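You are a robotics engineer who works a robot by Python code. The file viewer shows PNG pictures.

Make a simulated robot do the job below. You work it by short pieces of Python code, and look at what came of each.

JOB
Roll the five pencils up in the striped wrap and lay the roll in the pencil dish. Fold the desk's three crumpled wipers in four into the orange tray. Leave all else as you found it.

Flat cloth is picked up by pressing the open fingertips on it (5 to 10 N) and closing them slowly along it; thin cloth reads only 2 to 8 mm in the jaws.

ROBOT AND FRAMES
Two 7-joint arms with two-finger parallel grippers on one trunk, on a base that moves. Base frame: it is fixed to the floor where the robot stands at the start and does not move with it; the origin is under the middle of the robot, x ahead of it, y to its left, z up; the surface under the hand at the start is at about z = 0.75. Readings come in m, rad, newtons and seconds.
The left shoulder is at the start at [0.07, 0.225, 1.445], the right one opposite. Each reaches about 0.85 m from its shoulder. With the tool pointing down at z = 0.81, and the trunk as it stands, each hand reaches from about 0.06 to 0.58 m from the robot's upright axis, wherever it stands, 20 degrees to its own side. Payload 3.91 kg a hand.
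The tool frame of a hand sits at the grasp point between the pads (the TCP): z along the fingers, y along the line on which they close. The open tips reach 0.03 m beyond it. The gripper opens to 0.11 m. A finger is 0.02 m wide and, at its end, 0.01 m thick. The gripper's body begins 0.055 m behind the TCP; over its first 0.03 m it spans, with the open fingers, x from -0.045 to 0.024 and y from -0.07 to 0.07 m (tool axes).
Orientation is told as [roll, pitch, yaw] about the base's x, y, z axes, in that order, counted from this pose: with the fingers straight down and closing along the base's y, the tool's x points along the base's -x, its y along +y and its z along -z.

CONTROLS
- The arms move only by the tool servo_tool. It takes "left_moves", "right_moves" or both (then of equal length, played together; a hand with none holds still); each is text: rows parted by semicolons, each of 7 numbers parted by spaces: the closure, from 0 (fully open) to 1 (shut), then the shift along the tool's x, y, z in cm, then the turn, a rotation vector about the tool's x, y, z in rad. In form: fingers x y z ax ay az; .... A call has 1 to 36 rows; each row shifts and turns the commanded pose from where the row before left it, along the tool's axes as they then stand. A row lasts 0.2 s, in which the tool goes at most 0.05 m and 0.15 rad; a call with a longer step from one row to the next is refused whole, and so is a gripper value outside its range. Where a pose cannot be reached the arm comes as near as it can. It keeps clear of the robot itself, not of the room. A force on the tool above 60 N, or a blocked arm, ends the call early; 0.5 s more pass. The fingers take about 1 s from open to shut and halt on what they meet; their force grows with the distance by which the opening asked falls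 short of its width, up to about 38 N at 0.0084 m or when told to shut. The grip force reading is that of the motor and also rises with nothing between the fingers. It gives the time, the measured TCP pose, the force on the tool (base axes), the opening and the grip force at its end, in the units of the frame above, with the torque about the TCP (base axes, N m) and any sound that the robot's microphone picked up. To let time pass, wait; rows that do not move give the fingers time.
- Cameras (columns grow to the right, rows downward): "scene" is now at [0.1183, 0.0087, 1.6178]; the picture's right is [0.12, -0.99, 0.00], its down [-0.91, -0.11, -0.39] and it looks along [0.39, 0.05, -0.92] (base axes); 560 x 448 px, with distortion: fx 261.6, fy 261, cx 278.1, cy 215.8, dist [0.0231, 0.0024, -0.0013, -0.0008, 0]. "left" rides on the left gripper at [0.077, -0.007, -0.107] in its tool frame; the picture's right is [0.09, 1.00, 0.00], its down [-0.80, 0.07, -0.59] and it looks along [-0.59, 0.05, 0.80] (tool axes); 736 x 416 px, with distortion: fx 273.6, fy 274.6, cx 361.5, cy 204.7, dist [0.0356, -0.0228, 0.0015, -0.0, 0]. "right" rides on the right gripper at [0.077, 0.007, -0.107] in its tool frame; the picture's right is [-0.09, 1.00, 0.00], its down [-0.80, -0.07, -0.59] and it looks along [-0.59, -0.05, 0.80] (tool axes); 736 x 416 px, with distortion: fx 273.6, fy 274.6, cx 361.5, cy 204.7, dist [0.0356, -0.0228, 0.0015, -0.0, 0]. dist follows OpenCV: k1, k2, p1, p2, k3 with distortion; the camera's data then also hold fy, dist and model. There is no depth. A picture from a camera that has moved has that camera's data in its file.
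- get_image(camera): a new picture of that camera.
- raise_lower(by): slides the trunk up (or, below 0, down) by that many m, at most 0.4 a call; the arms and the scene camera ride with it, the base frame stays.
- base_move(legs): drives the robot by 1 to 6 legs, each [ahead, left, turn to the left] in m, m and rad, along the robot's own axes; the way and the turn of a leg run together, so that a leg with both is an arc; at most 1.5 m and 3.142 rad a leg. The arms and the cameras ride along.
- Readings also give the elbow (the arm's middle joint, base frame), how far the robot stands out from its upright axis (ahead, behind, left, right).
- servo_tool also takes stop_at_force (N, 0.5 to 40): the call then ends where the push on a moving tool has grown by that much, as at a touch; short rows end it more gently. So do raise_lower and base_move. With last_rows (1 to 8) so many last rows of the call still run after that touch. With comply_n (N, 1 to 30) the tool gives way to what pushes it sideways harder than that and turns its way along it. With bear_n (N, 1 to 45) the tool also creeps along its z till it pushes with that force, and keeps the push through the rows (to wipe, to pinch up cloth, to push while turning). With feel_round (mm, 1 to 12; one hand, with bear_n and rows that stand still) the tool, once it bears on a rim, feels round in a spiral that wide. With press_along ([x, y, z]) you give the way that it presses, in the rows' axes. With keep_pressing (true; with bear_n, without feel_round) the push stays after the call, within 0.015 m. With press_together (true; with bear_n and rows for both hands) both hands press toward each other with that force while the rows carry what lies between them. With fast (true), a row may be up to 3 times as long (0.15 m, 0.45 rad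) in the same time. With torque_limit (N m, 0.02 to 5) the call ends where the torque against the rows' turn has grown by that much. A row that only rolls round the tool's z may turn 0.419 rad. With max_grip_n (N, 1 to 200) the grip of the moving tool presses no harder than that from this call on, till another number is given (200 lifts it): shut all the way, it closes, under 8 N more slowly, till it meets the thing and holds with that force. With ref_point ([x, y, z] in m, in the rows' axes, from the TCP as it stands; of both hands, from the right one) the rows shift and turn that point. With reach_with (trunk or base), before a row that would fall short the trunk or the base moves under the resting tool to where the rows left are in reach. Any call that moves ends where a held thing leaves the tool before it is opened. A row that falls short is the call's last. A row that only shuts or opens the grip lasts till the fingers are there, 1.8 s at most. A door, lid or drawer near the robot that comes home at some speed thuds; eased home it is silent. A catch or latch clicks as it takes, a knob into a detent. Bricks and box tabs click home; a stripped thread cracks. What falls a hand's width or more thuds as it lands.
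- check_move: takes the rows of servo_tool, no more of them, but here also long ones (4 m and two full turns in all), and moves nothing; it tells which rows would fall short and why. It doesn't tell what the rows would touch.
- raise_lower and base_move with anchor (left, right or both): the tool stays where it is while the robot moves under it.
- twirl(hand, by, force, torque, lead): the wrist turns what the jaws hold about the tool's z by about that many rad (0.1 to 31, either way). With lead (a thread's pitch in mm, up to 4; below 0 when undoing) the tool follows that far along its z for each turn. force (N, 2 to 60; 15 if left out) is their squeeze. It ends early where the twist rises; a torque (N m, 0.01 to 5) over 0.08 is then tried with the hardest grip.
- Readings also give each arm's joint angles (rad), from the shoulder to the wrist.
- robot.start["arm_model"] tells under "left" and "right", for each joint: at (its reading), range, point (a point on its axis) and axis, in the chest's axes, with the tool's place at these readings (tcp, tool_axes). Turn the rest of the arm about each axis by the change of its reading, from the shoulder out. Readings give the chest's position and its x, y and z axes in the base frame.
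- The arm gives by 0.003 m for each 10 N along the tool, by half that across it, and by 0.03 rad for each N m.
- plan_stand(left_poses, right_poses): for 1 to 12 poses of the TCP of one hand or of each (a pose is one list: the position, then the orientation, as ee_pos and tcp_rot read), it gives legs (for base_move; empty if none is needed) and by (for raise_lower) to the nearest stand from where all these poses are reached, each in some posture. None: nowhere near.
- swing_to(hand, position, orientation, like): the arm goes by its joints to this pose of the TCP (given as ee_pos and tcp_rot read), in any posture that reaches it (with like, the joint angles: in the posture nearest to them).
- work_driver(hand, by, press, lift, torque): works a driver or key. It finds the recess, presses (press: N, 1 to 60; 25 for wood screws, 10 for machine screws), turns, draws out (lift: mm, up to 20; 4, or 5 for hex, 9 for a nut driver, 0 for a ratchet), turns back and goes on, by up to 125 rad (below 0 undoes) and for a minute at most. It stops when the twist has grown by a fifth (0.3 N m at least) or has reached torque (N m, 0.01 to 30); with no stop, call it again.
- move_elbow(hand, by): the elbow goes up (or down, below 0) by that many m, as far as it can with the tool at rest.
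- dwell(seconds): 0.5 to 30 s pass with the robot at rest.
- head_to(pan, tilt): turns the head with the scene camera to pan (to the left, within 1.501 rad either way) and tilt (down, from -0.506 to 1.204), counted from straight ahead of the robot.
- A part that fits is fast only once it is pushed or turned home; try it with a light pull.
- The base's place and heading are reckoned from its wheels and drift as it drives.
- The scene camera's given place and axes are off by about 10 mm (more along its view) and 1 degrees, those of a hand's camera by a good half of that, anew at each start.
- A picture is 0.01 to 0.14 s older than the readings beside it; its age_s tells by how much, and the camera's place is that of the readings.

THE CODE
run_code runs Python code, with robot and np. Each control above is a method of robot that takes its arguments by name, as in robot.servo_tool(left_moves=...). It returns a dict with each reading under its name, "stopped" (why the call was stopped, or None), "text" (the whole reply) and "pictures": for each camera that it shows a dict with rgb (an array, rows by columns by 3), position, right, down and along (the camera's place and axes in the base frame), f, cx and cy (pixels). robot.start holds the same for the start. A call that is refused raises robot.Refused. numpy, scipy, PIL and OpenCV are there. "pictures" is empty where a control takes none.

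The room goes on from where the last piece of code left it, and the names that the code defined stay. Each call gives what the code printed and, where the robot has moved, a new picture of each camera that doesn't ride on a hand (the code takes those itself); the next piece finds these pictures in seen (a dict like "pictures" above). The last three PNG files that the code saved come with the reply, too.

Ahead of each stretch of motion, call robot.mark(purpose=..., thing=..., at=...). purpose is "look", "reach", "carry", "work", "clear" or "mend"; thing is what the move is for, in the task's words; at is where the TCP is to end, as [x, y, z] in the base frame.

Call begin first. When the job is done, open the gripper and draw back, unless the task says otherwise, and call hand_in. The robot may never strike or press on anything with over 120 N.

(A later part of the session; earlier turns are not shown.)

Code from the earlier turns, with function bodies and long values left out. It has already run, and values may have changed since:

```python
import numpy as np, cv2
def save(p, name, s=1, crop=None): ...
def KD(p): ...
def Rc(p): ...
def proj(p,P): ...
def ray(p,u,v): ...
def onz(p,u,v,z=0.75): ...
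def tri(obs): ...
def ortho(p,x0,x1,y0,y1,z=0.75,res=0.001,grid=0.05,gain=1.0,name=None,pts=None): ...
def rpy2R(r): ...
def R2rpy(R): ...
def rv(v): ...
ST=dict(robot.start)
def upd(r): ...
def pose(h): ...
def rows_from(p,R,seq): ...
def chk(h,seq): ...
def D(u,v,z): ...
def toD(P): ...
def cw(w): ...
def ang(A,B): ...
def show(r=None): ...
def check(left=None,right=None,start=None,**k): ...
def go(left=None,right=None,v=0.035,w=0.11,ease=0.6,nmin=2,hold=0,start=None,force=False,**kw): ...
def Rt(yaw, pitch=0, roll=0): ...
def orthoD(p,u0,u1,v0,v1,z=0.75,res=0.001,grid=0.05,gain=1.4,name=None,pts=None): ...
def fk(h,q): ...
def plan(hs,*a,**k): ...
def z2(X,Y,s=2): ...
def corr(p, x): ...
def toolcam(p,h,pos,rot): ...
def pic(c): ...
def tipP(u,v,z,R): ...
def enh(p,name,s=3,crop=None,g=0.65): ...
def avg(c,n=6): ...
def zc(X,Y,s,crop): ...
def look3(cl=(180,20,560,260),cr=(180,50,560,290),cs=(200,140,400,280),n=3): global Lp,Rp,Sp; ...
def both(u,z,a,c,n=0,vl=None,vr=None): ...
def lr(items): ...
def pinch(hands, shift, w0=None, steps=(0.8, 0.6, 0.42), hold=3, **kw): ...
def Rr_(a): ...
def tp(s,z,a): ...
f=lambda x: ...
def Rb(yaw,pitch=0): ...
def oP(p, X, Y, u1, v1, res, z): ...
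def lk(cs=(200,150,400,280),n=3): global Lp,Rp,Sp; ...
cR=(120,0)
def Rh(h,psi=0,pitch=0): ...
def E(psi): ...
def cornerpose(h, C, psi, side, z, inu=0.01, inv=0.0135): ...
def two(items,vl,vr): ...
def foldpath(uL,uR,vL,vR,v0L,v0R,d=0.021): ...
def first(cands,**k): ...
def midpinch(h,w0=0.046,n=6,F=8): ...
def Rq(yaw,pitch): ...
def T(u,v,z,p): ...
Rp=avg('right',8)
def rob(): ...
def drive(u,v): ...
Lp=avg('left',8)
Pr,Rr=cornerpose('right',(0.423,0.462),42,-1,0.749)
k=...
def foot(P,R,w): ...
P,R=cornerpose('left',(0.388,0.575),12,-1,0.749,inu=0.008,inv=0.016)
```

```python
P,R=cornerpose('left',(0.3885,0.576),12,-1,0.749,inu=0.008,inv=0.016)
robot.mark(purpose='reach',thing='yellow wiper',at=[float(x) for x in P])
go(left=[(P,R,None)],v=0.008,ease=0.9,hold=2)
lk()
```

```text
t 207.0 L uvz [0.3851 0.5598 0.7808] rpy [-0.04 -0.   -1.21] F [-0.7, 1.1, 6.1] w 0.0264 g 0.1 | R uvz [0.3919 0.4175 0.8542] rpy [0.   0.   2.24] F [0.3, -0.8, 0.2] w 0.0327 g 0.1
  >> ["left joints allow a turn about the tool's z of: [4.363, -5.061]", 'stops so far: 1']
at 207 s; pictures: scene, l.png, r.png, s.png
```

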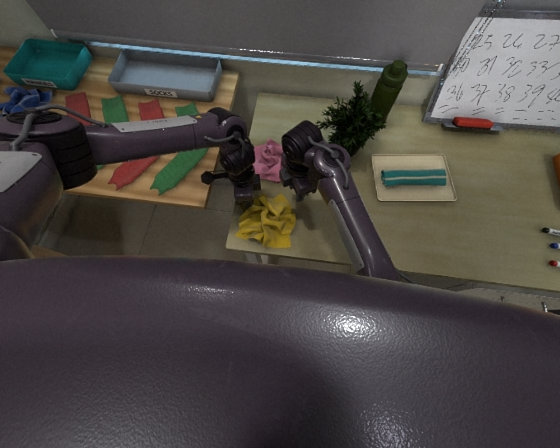

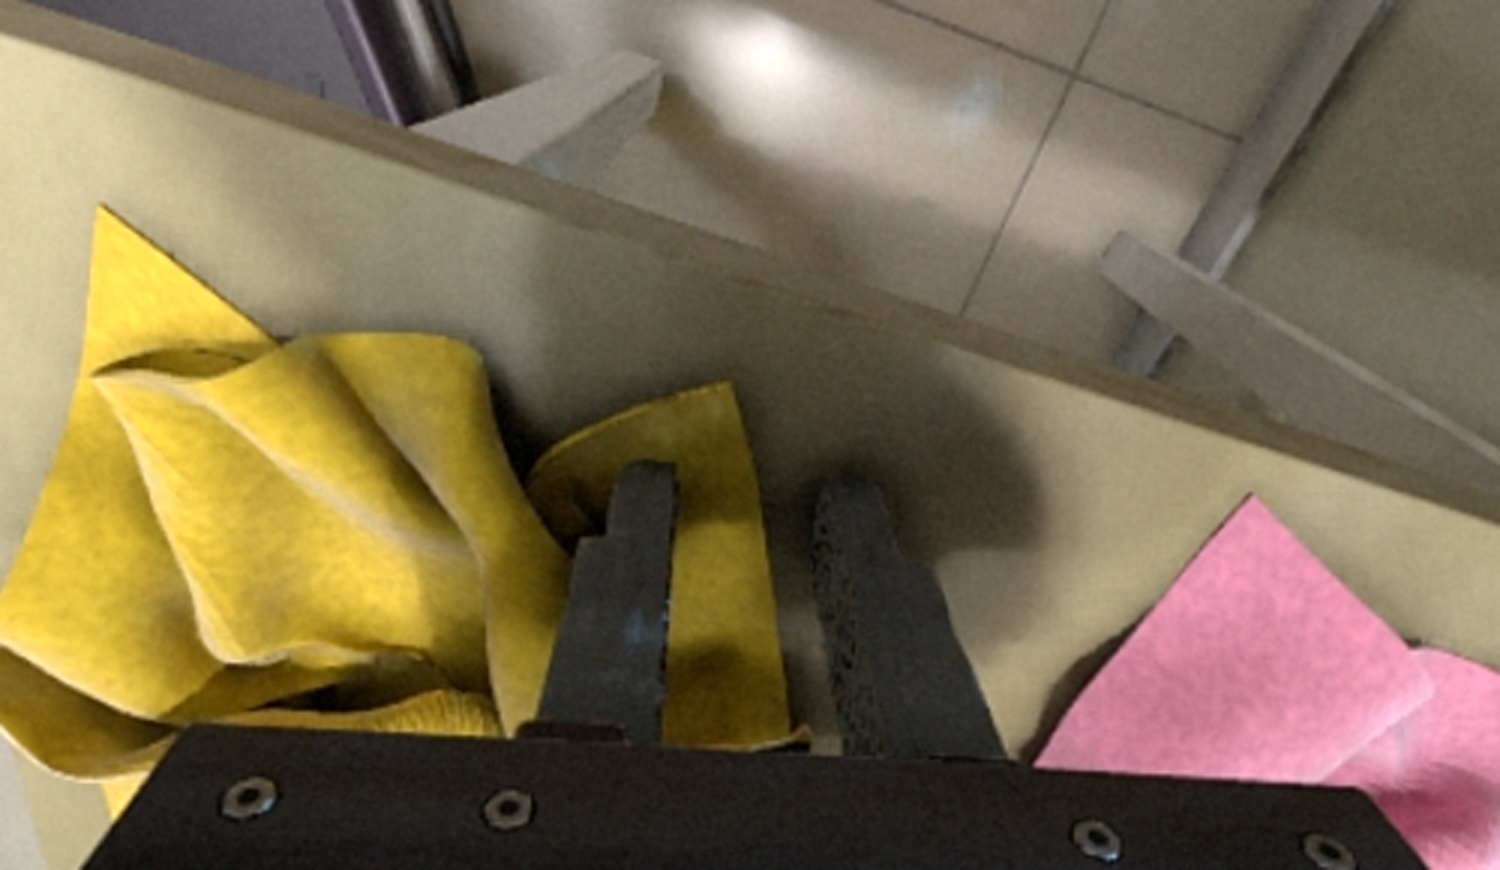

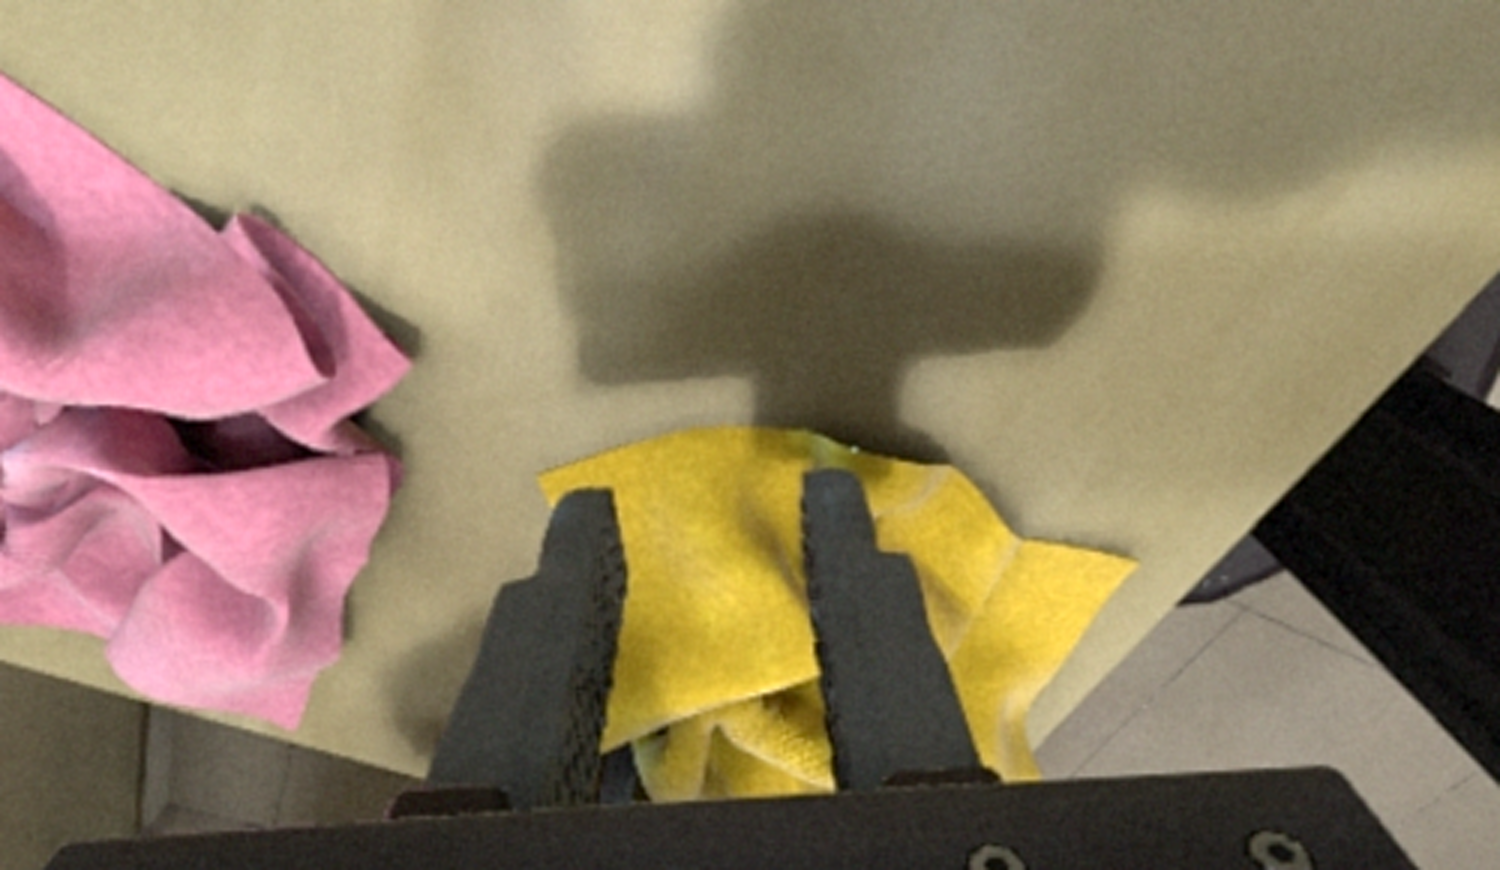

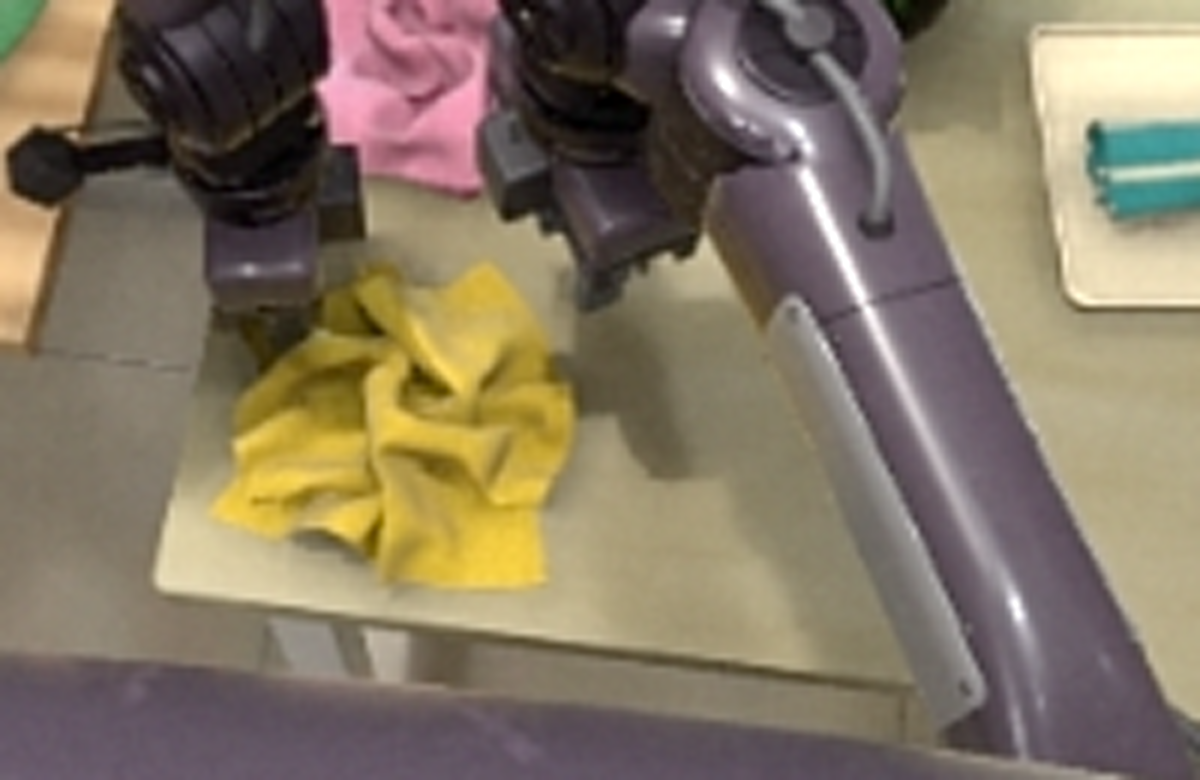

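```python
eu,ev=E(12); sh=D(*(-0.010*eu),0)
robot.mark(purpose='work',thing='yellow wiper',at=[float(x) for x in pose('left')[0]+sh])
pinch(['left'],dict(left=sh))
lk()
```

```text
t 208.8 L uvz [0.3766 0.5571 0.7814] rpy [-0.04  0.   -1.21] F [0.9, 0.9, 5.2] w 0.0020 g 6.7 | R uvz [0.3921 0.4175 0.8542] rpy [0.   0.   2.24] F [0.6, -0.6, 0.4] w 0.0327 g 0.0
  >> ["left joints allow a turn about the tool's z of: [4.363, -5.061]", 'stops so far: 1']
at 209 s; pictures: scene, l.png, r.png, s.png
```

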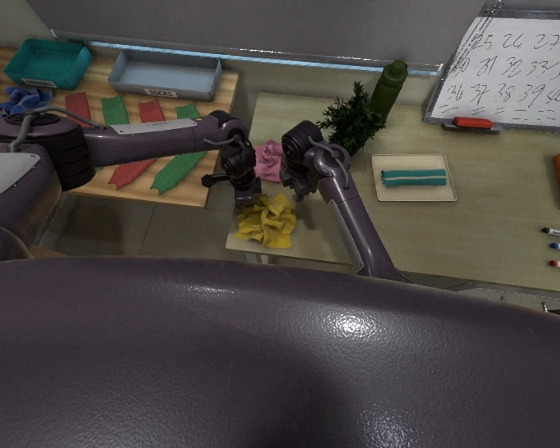

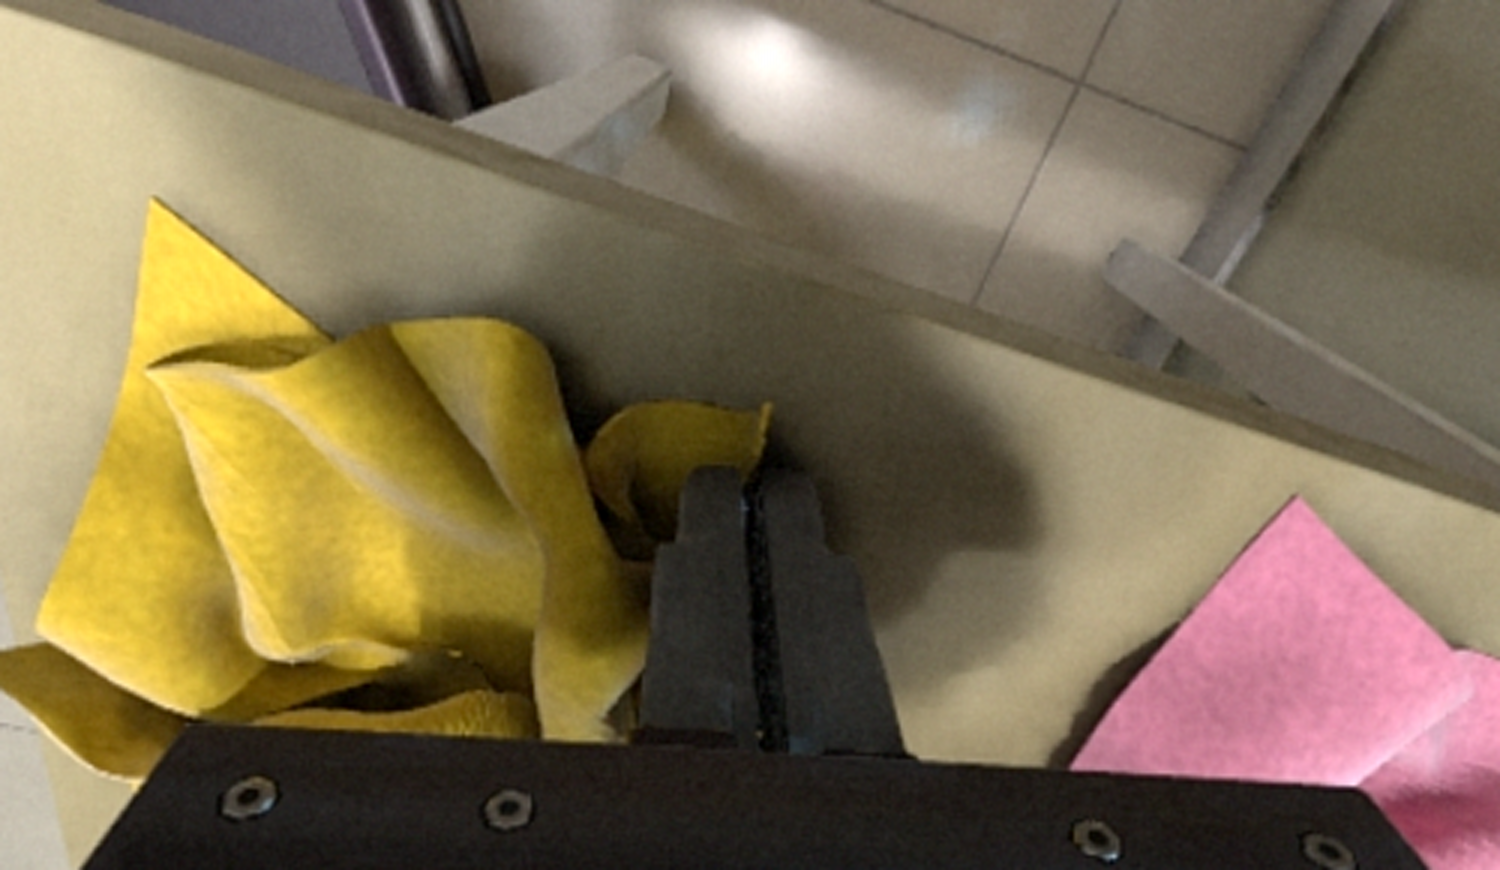

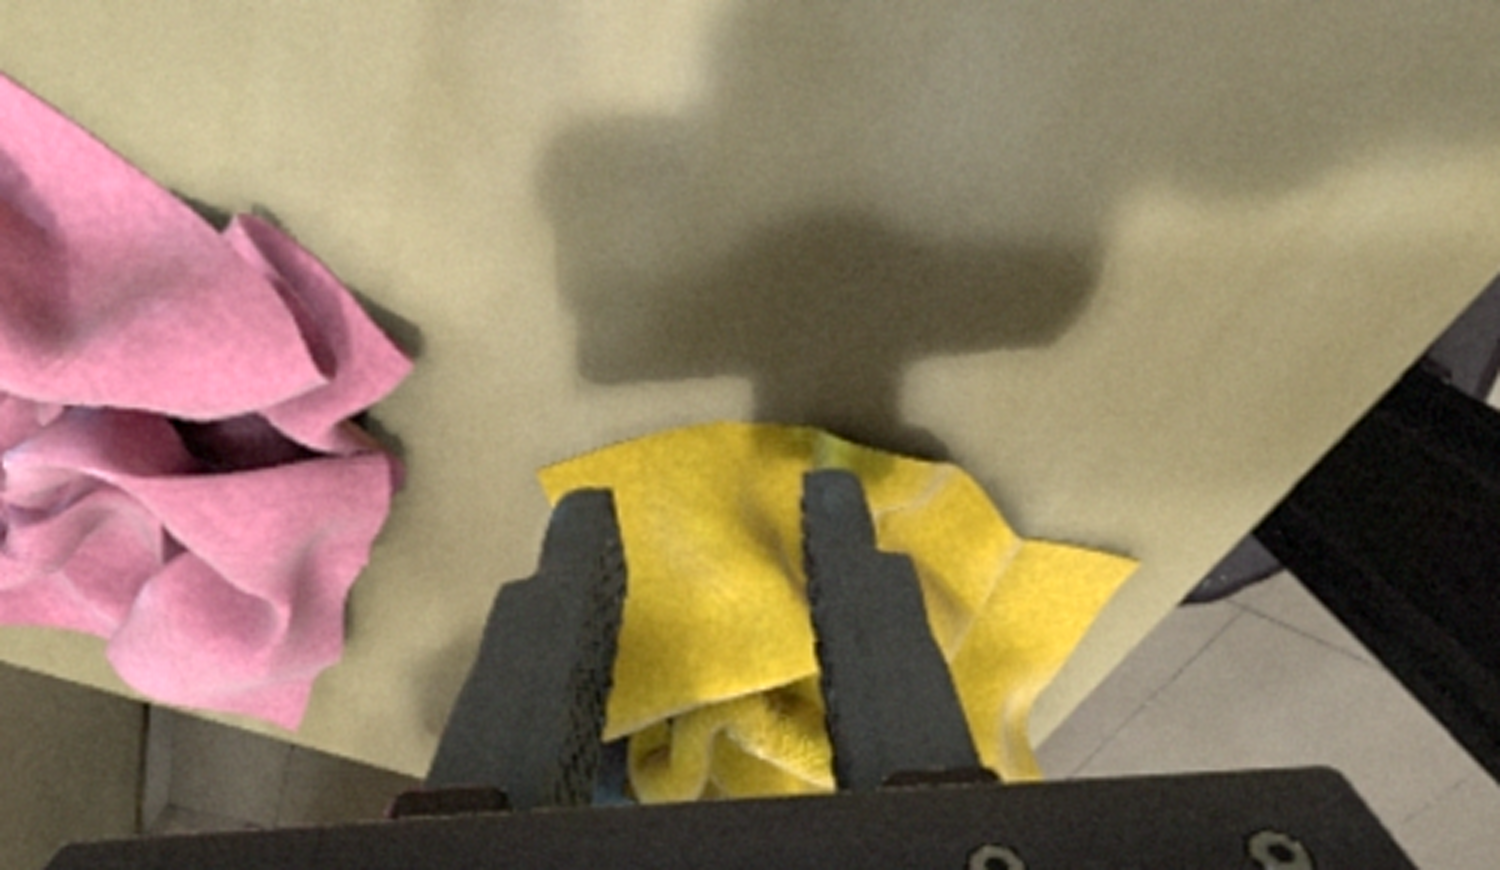

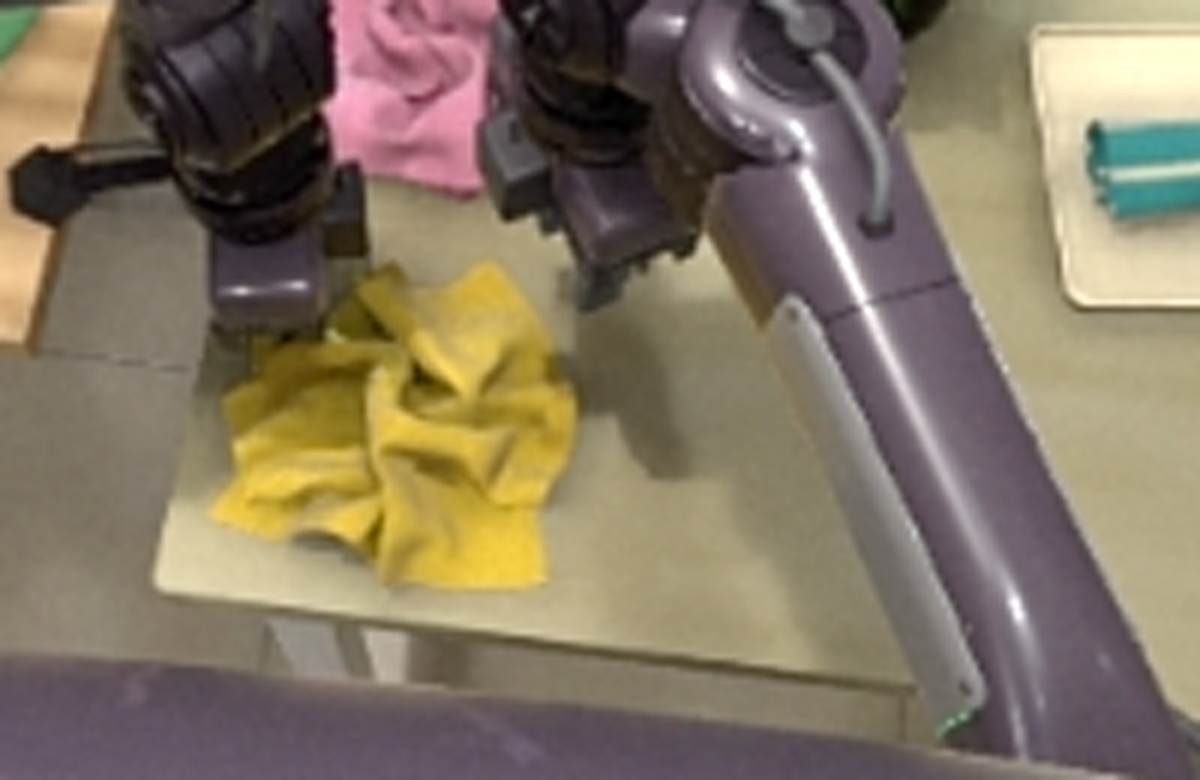

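```python
C=toD(onz(Rp,*zc(539,470,3,cR),0.752)); print(C)
Pr,Rr=cornerpose('right',C,42,-1,0.749)
print(toD(Pr))
Rl=Rh('left',22,0); pl=toD(pose('left')[0])
c=dict(left=[(tipP(pl[0],pl[1]+0.004,0.766,Rh('left',14,0)),Rh('left',14,0),1.0,2),(tipP(0.370,0.594,0.785,Rl),Rl,1.0)],
       right=[(D(0.397,0.432,0.845),Rh('right',34,0),cw(0.030),2),(Pr+[0,0,0.036],Rr,cw(0.030))])
print(check(**c,v=0.016))
robot.mark(purpose='reach',thing='yellow wiper',at=[float(x) for x in Pr])
go(**c,v=0.016)
lk()
```

```text
[0.4264 0.4607 0.752 ]
[0.4107 0.4647 0.779 ]
[5 rows] right hand would fall short: row 2, 3, 4, 5 (row 2: the arm would meet the robot's body; short by 0.011 m and 0.035 rad; another posture of the arm reaches the last pose; with reach_with the robot looks for a place from which the rows are in reach)
Traceback (most recent call last):
  File "code71", line 10, in <module>
    go(**c,v=0.016)
    ~~^^^^^^^^^^^^^
  File "code4", line 68, in go
    if 'short' in t: raise RuntimeError(t)
                     ^^^^^^^^^^^^^^^^^^^^^
RuntimeError: right hand would fall short: row 2, 3, 4, 5 (row 2: the arm would meet the robot's body; short by 0.011 m and 0.035 rad; another posture of the arm reaches the last pose; with reach_with the robot looks for a place from which the rows are in reach)
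at 209 s; pictures: scene
```

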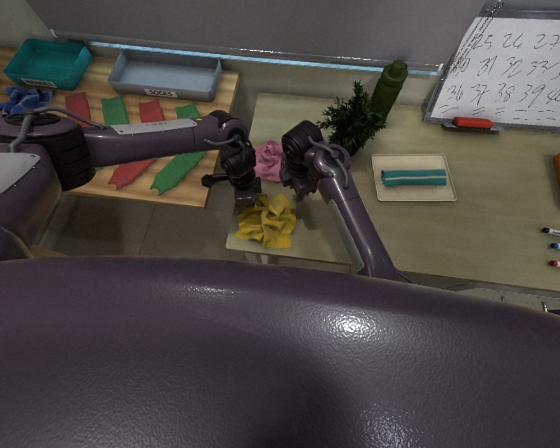

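```python
for name,c in {
 'left only':dict(left=[(tipP(pl[0],pl[1]+0.004,0.766,Rh('left',14,0)),Rh('left',14,0),1.0,2),(tipP(0.370,0.594,0.785,Rl),Rl,1.0)]),
 'right only':dict(right=[(D(0.397,0.432,0.845),Rh('right',34,0),cw(0.030),2),(Pr+[0,0,0.036],Rr,cw(0.030))]),
 'seq':dict(left=[(tipP(pl[0],pl[1]+0.004,0.766,Rh('left',14,0)),Rh('left',14,0),1.0,2),(tipP(0.365,0.61,0.785,Rl),Rl,1.0),(None,None,None),(None,None,None)],
       right=[(None,None,None),(None,None,None),(Pr+[0,0,0.036],Rr,cw(0.030)),(Pr,Rr,None)]),
 }.items():
    try: print(name,check(**c,v=0.016))
    except Exception as e: print(name,'ERR',e)
print(ST['left_joints'] if 'left_joints' in ST else [k for k in ST.keys()])
print(ST['text'])
```

```text
left only [5 rows] every row is in reach
right only [5 rows] right hand would fall short: row 2, 3, 4, 5 (row 2: the arm would meet the robot's body; short by 0.011 m and 0.035 rad; another posture of the arm reaches the last pose; with reach_with the robot looks for a place from which the rows are in reach)
seq [12 rows] right hand would fall short: row 7, 8, 9 (row 7: the arm would meet the robot's body; short by 0.02 m and 0.07 rad; another posture of the arm reaches the last pose; with reach_with the robot looks for a place from which the rows are in reach)
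['stopped', 'text', 'time', 'left_ee_pos', 'left_tcp_rot', 'left_wrist_force', 'left_wrist_torque', 'left_width', 'left_grip_force', 'left_joint angles', 'left_elbow', 'right_ee_pos', 'right_tcp_rot', 'right_wrist_force', 'right_wrist_torque', 'right_width', 'right_grip_force', 'right_joint angles', 'right_elbow', 'trunk travel left (down, up)', 'robot x, y, heading', 'stands out', 'chest position', 'chest axes', 'head pan, tilt', 'pictures', 'arm_model', "left joints allow a turn about the tool's z of", "right joints allow a turn about the tool's z of", 'stopped in row 7 (left hand)', 'left_mean force', 'right_mean force', 'stops so far', 'stopped in leg 1', 'left hand out of reach, approached as far as the arm can']
time: 208.8
left_ee_pos: [0.2891, 0.6071, 0.7814]
left_tcp_rot: [-0.035, 0.003, -1.206]
left_wrist_force: [0.9, 0.9, 5.2]
left_mean force: [0.87, 1.05, 5.48]
left_wrist_torque: [0.1, -0.07, 0.11]
left_width: 0.002
left_grip_force: 6.7
left_joint angles: [1.014, 0.51, -1.628, 1.304, -1.129, -0.349, 0.937]
left_elbow: [0.108, 0.789, 1.169]
right_ee_pos: [0.3253, 0.4714, 0.8542]
right_tcp_rot: [0.002, 0.002, 2.241]
right_wrist_force: [0.6, -0.6, 0.4]
right_mean force: [0.62, -0.61, 0.35]
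right_wrist_torque: [0.07, 0.08, 0.12]
right_width: 0.0327
right_grip_force: 0.0
right_joint angles: [0.229, -0.148, -0.422, 1.4, -0.403, -1.676, -1.241]
right_elbow: [0.046, 0.247, 1.03]
left joints allow a turn about the tool's z of: [4.363, -5.061]
trunk travel left (down, up): [-0.809, 0.131]
robot x, y, heading: [-0.1317, 0.3924, 0.153]
stands out: [0.54, 0.26, 0.42, 0.29]
chest position: [-0.1291, 0.3953, 1.3138]
chest axes: [[0.9881, 0.1541, -0.0036], [-0.1541, 0.9881, -0.0009], [0.0035, 0.0014, 1.0]]
head pan, tilt: [0.117, 1.164]
stops so far: 1
at 209 s; pictures: scene
```

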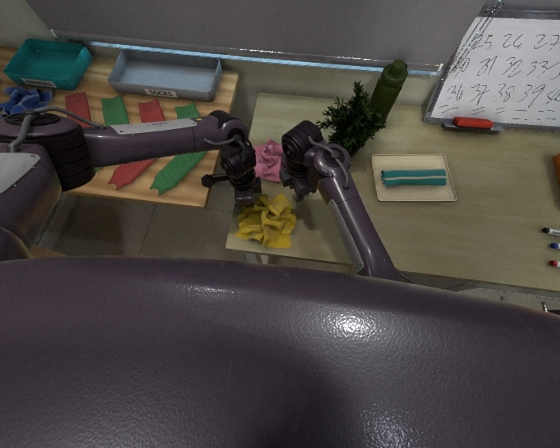

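```python
Lw=[(tipP(pl[0],pl[1]+0.004,0.766,Rh('left',14,0)),Rh('left',14,0),1.0,2),(tipP(0.370,0.594,0.785,Rl),Rl,1.0)]
for psi in(42,36,30):
  for hz in(0.036,0.028):
    for v in(0.016,0.009):
      for mid in((0.397,0.432,0.845),(0.403,0.428,0.832)):
        Pq,Rq=cornerpose('right',C,psi,-1,0.749)
        c=dict(left=Lw,right=[(D(*mid),Rh('right',(psi+30)/2,0),cw(0.030),2),(Pq+[0,0,hz],Rq,cw(0.030))])
        print(psi,hz,v,mid,check(**c,v=v)[:140])
```

```text
42 0.036 0.016 (0.397, 0.432, 0.845) [5 rows] right hand would fall short: row 2, 3, 4, 5 (row 2: the arm would meet the robot's body; short by 0.011 m and 0.052 rad; another po
42 0.036 0.016 (0.403, 0.428, 0.832) [5 rows] right hand would fall short: row 2, 3, 4, 5 (row 2: the arm would meet the robot's body; short by 0.004 m and 0.017 rad; another po
42 0.036 0.009 (0.397, 0.432, 0.845) [8 rows] right hand would fall short: row 3, 4, 5, 6, 7, 8 (row 3: the arm would meet the robot's body; short by 0.009 m and 0.035 rad; anot
42 0.036 0.009 (0.403, 0.428, 0.832) [8 rows] right hand would fall short: row 3, 4, 5, 6, 7, 8 (row 3: the arm would meet the robot's body; short by 0.004 m and 0.017 rad; anot
42 0.028 0.016 (0.397, 0.432, 0.845) [6 rows] right hand would fall short: row 3, 4, 5, 6 (row 3: the arm would meet the robot's body; short by 0.013 m and 0.052 rad; another po
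42 0.028 0.016 (0.403, 0.428, 0.832) [5 rows] right hand would fall short: row 2, 3, 4, 5 (row 2: the arm would meet the robot's body; short by 0.007 m and 0.035 rad; another po
42 0.028 0.009 (0.397, 0.432, 0.845) [8 rows] right hand would fall short: row 3, 4, 5, 6, 7, 8 (row 3: the arm would meet the robot's body; short by 0.01 m and 0.035 rad; anoth
42 0.028 0.009 (0.403, 0.428, 0.832) [8 rows] right hand would fall short: row 3, 4, 5, 6, 7, 8 (row 3: the arm would meet the robot's body; short by 0.006 m and 0.035 rad; anot
36 0.036 0.016 (0.397, 0.432, 0.845) [5 rows] right hand would fall short: row 2, 3, 4, 5 (row 2: the arm would meet the robot's body; short by 0.011 m and 0.035 rad; another po
36 0.036 0.016 (0.403, 0.428, 0.832) [5 rows] right hand would fall short: row 3, 4, 5 (row 3: the arm would meet the robot's body; short by 0.016 m and 0.035 rad; another postu
36 0.036 0.009 (0.397, 0.432, 0.845) [8 rows] right hand would fall short: row 3, 4, 5, 6, 7, 8 (row 3: the arm would meet the robot's body; short by 0.01 m and 0.017 rad; anoth
36 0.036 0.009 (0.403, 0.428, 0.832) [8 rows] right hand would fall short: row 3, 4, 5, 6, 7, 8 (row 3: the arm would meet the robot's body; short by 0.004 m and 0.0 rad; anothe
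36 0.028 0.016 (0.397, 0.432, 0.845) [6 rows] right hand would fall short: row 3, 4, 5, 6 (row 3: the arm would meet the robot's body; short by 0.013 m and 0.017 rad; another po
36 0.028 0.016 (0.403, 0.428, 0.832) [5 rows] right hand would fall short: row 2, 3, 4, 5 (row 2: the arm would meet the robot's body; short by 0.006 m and 0.017 rad; another po
36 0.028 0.009 (0.397, 0.432, 0.845) [8 rows] right hand would fall short: row 3, 4, 5, 6, 7, 8 (row 3: the arm would meet the robot's body; short by 0.01 m and 0.017 rad; anoth
36 0.028 0.009 (0.403, 0.428, 0.832) [9 rows] right hand would fall short: row 4, 5, 6, 7, 8, 9 (row 4: the arm would meet the robot's body; short by 0.01 m and 0.017 rad; anoth
30 0.036 0.016 (0.397, 0.432, 0.845) [6 rows] right hand would fall short: row 3, 4, 5, 6 (row 3: the arm would meet the robot's body; short by 0.012 m and 0.0 rad; another post
30 0.036 0.016 (0.403, 0.428, 0.832) [5 rows] right hand would fall short: row 3, 4, 5 (row 3: the arm would meet the robot's body; short by 0.017 m and 0.017 rad; another postu
30 0.036 0.009 (0.397, 0.432, 0.845) [8 rows] right hand would fall short: row 3, 4, 5, 6, 7, 8 (row 3: the arm would meet the robot's body; short by 0.01 m and 0.0 rad; another
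30 0.036 0.009 (0.403, 0.428, 0.832) [8 rows] right hand would fall short: row 4, 5, 6, 7, 8 (row 4: the arm would meet the robot's body; short by 0.01 m and 0.0 rad; another po
30 0.028 0.016 (0.397, 0.432, 0.845) [6 rows] right hand would fall short: row 3, 4, 5, 6 (row 3: the arm would meet the robot's body; short by 0.014 m and 0.0 rad; another post
30 0.028 0.016 (0.403, 0.428, 0.832) [5 rows] right hand would fall short: row 2, 3, 4, 5 (row 2: the arm would meet the robot's body; short by 0.006 m and 0.0 rad; another post
30 0.028 0.009 (0.397, 0.432, 0.845) [9 rows] right hand would fall short: row 3, 4, 5, 6, 7, 8, 9 (row 3: the arm would meet the robot's body; short by 0.009 m and 0.0 rad; ano
30 0.028 0.009 (0.403, 0.428, 0.832) [9 rows] right hand would fall short: row 4, 5, 6, 7, 8, 9 (row 4: the arm would meet the robot's body; short by 0.01 m and 0.0 rad; another
at 209 s; pictures: scene
```

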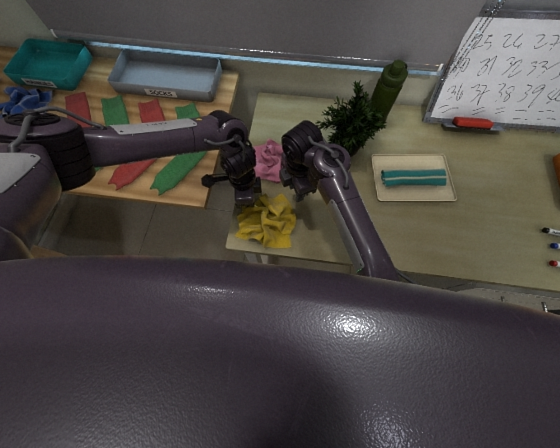

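```python
for hz in(0.03,0.022):
    for mid in((0.41,0.425,0.822),(0.42,0.43,0.815),(0.415,0.42,0.812)):
        c=dict(left=Lw,right=[(D(*mid),Rh('right',36,0),cw(0.030),2),(Pr+[0,0,hz],Rr,cw(0.030)),(Pr,Rr,None)])
        c['left']=Lw+[(None,None,None)]
        print(hz,mid,check(**c,v=0.014)[:170])
# is it the other hand? let the left hand go far away first
c=dict(left=[(D(0.36,0.72,0.9),Rl,1.0),(None,None,None),(None,None,None)],right=[(None,None,None),(D(0.397,0.432,0.845),Rh('right',34,0),cw(0.030),2),(Pr+[0,0,0.036],Rr,cw(0.030))])
print(check(**c,v=0.016))
```

```text
0.03 (0.41, 0.425, 0.822) [8 rows] every row is in reach
0.03 (0.42, 0.43, 0.815) [9 rows] every row is in reach
0.03 (0.415, 0.42, 0.812) [9 rows] every row is in reach
0.022 (0.41, 0.425, 0.822) [8 rows] every row is in reach
0.022 (0.42, 0.43, 0.815) [8 rows] right hand would fall short: row 3, 4, 5, 6 (row 3: the arm would meet the robot's body; short by 0.015 m and 0.035 rad; another posture of the arm reaches the l
0.022 (0.415, 0.42, 0.812) [9 rows] every row is in reach
[18 rows] right hand would fall short: row 14, 15, 16, 17, 18 (row 14: the arm would meet the robot's body; short by 0.011 m and 0.035 rad; another posture of the arm reaches the last pose; with reach_with the robot looks for a place from which the rows are in reach)
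at 209 s; pictures: scene
```

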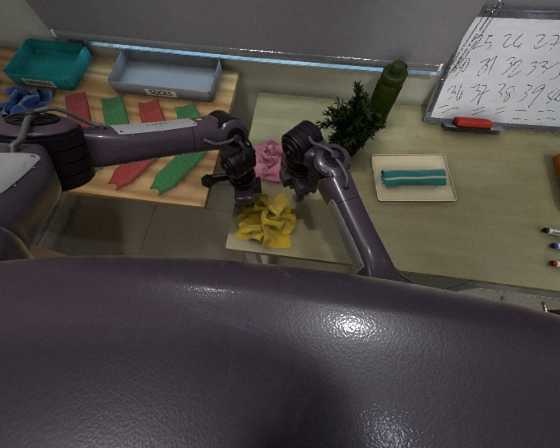

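```python
c=dict(left=Lw,right=[(D(0.41,0.425,0.822),Rh('right',36,0),cw(0.030),2),(Pr+[0,0,0.03],Rr,cw(0.030))])
print(check(**c,v=0.014))
go(**c,v=0.014)
lk()
```

```text
[6 rows] every row is in reach
t 209.9 L uvz [0.3744 0.562  0.7941] rpy [ 0.   -0.   -1.18] F [-0.6, -0.4, -0.3] w 0.0020 g 5.7 | R uvz [0.4082 0.423  0.8273] rpy [ 0.   -0.    2.33] F [1.5, -2.2, 0.7] w 0.0297 g 0.1
  >> ["right hand out of reach, approached as far as the arm can: row 3 (row 3: the arm would meet the robot's body; short by 0.007 m and 0.035 rad)", "left joints allow a turn about the tool's z of: [4.538, -5.236]", "right joints allow a turn about the tool's z of: [0.0, -2.618]", 'stops so far: 1']
at 210 s; pictures: scene, l.png, r.png, s.png
```

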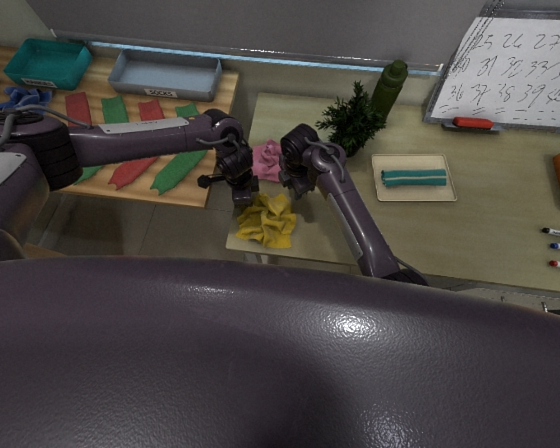

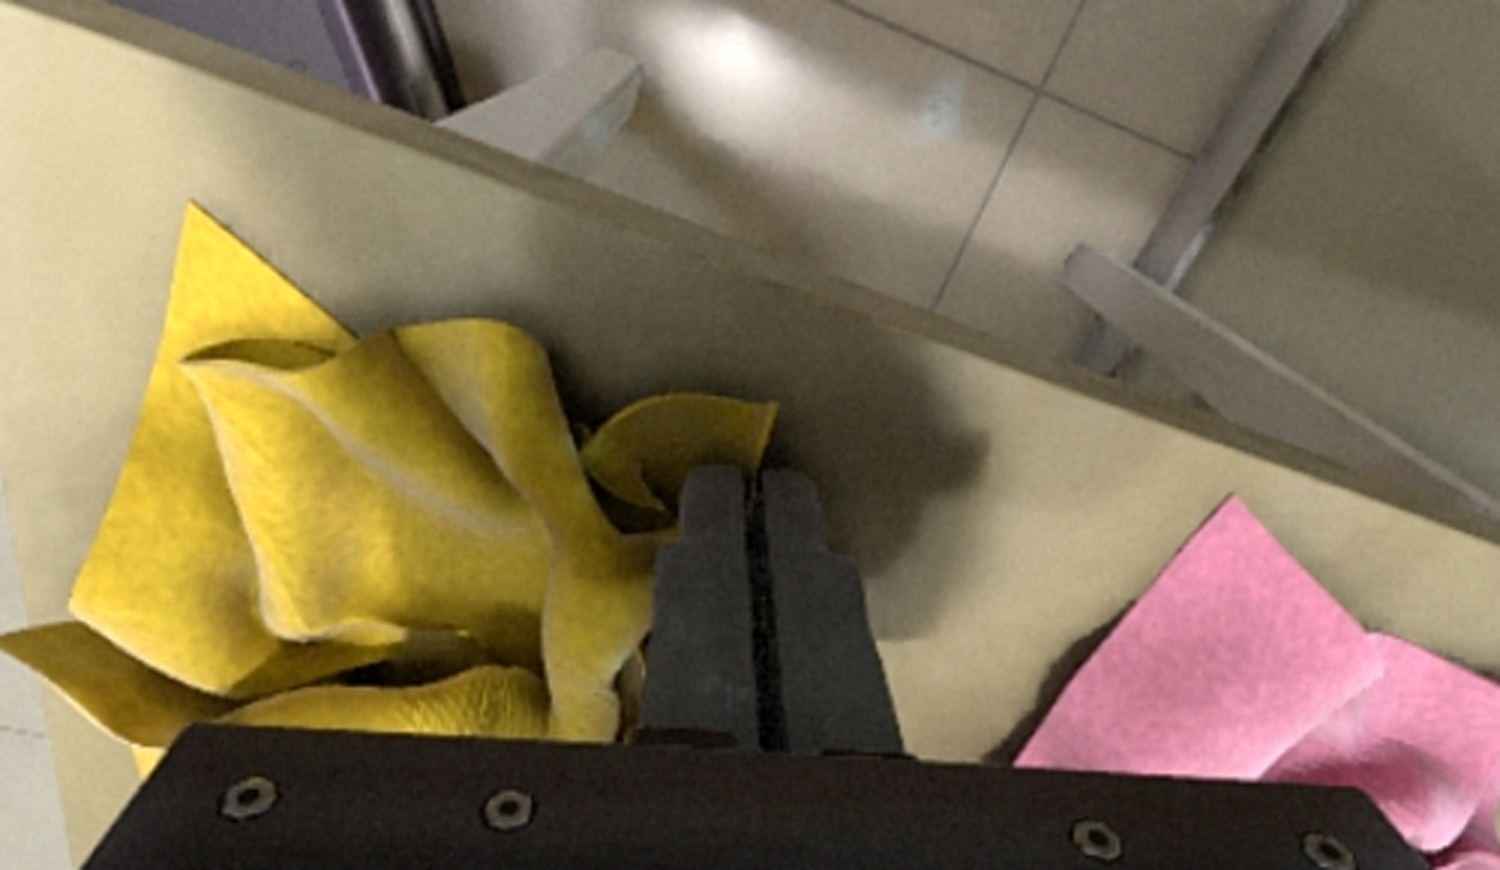

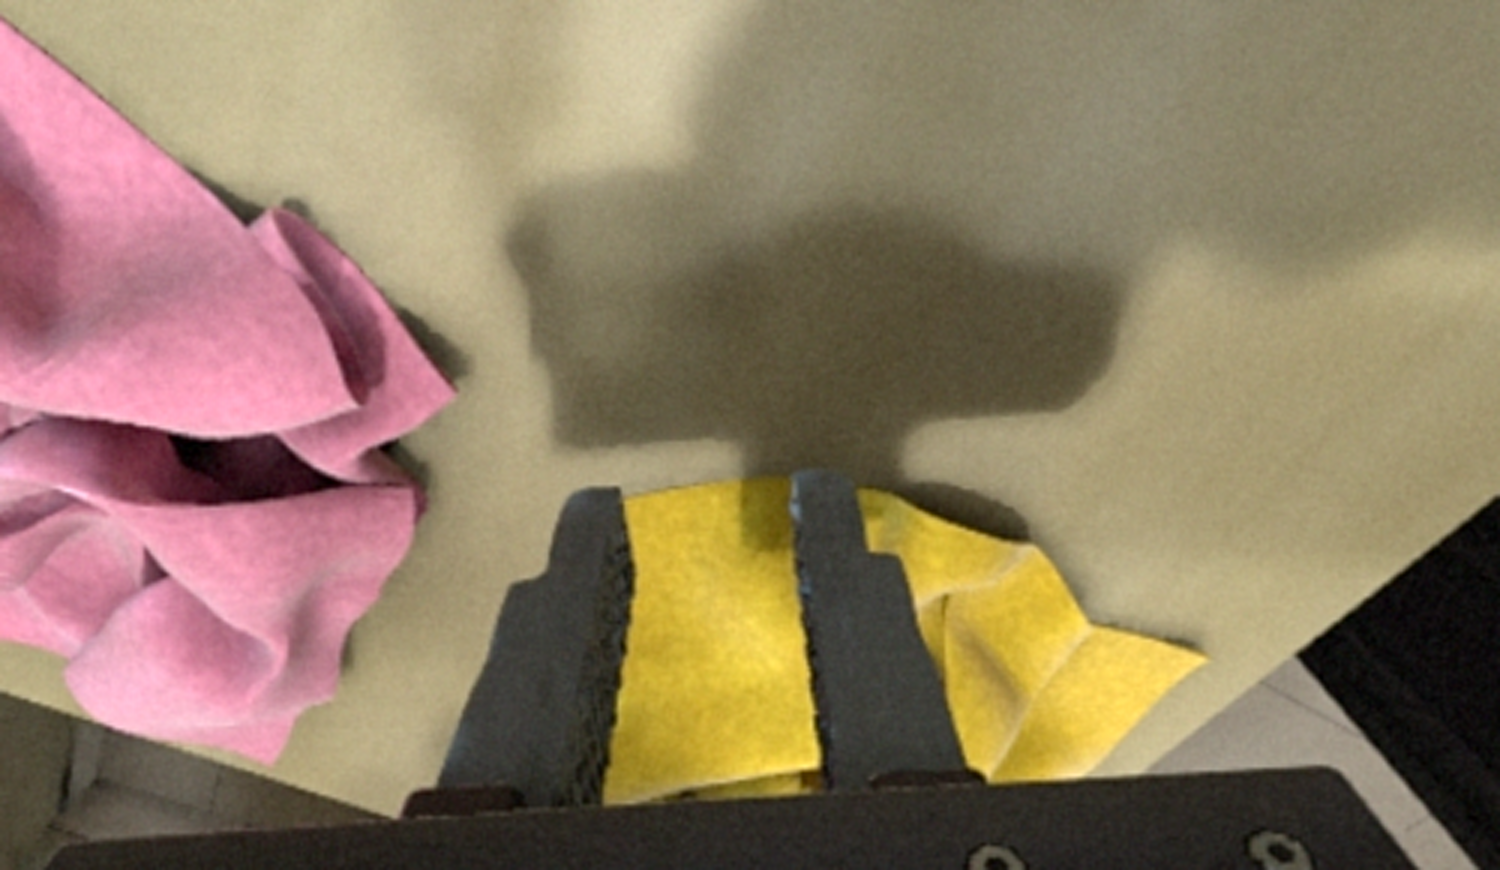

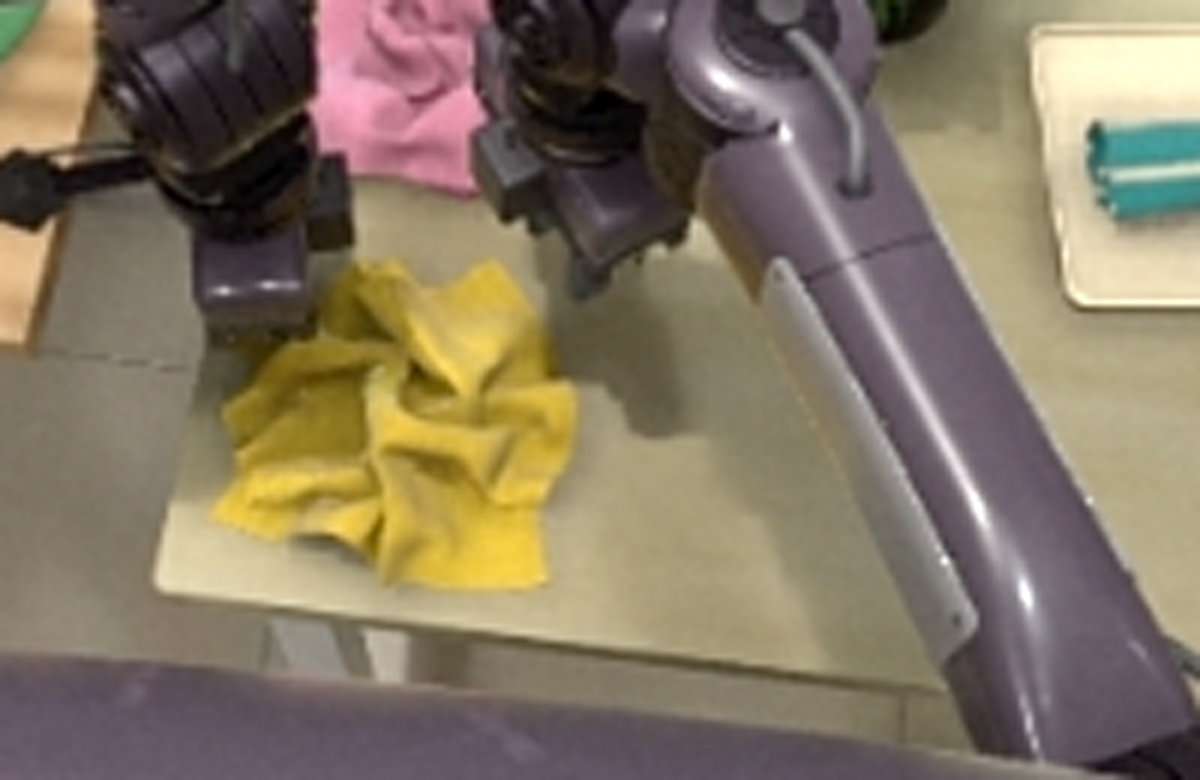

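```python
print(rob())
robot.mark(purpose='reach',thing='yellow wiper',at=[float(x) for x in Pr])
drive(rob()[0],rob()[1]+0.042)
lk()
```

```text
(array([-0.0716,  0.4077]), 0.153)
Traceback (most recent call last):
  File "code76", line 4, in <module>
    drive(rob()[0],rob()[1]+0.042)
    ~~~~~^^^^^^^^^^^^^^^^^^^^^^^^^
  File "code64", line 11, in drive
    x,y,h=ST['robot x, y, heading']; d=D(u,v,0)-[x,y,0]; dh=TH-h; d=rv([0,0,-(h+dh/2)])@d
                                       ~^^^^^^^
  File "code4", line 5, in D
    def D(u,v,z): return RD@np.array([u,v,z],float)
                            ~~~~~~~~^^^^^^^^^^^^^^^
ValueError: setting an array element with a sequence. The requested array has an inhomogeneous shape after 1 dimensions. The detected shape was (3,) + inhomogeneous part.
at 210 s; pictures: none, as the robot has not moved
```

```python
drive(-0.0716,0.4077+0.042)
lk()
```

```text
t 211.4 L uvz [0.3754 0.6038 0.7941] rpy [ 0.   -0.   -1.18] F [0.2, -0.2, 0.1] w 0.0020 g 5.3 | R uvz [0.4083 0.4643 0.8272] rpy [ 0.   -0.    2.33] F [0.6, -0.9, 1.0] w 0.0297 g 0.0
  >> ['stops so far: 1']
(array([-0.0769,  0.4517]), 0.151)
at 211 s; pictures: scene, l.png, r.png, s.png
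```

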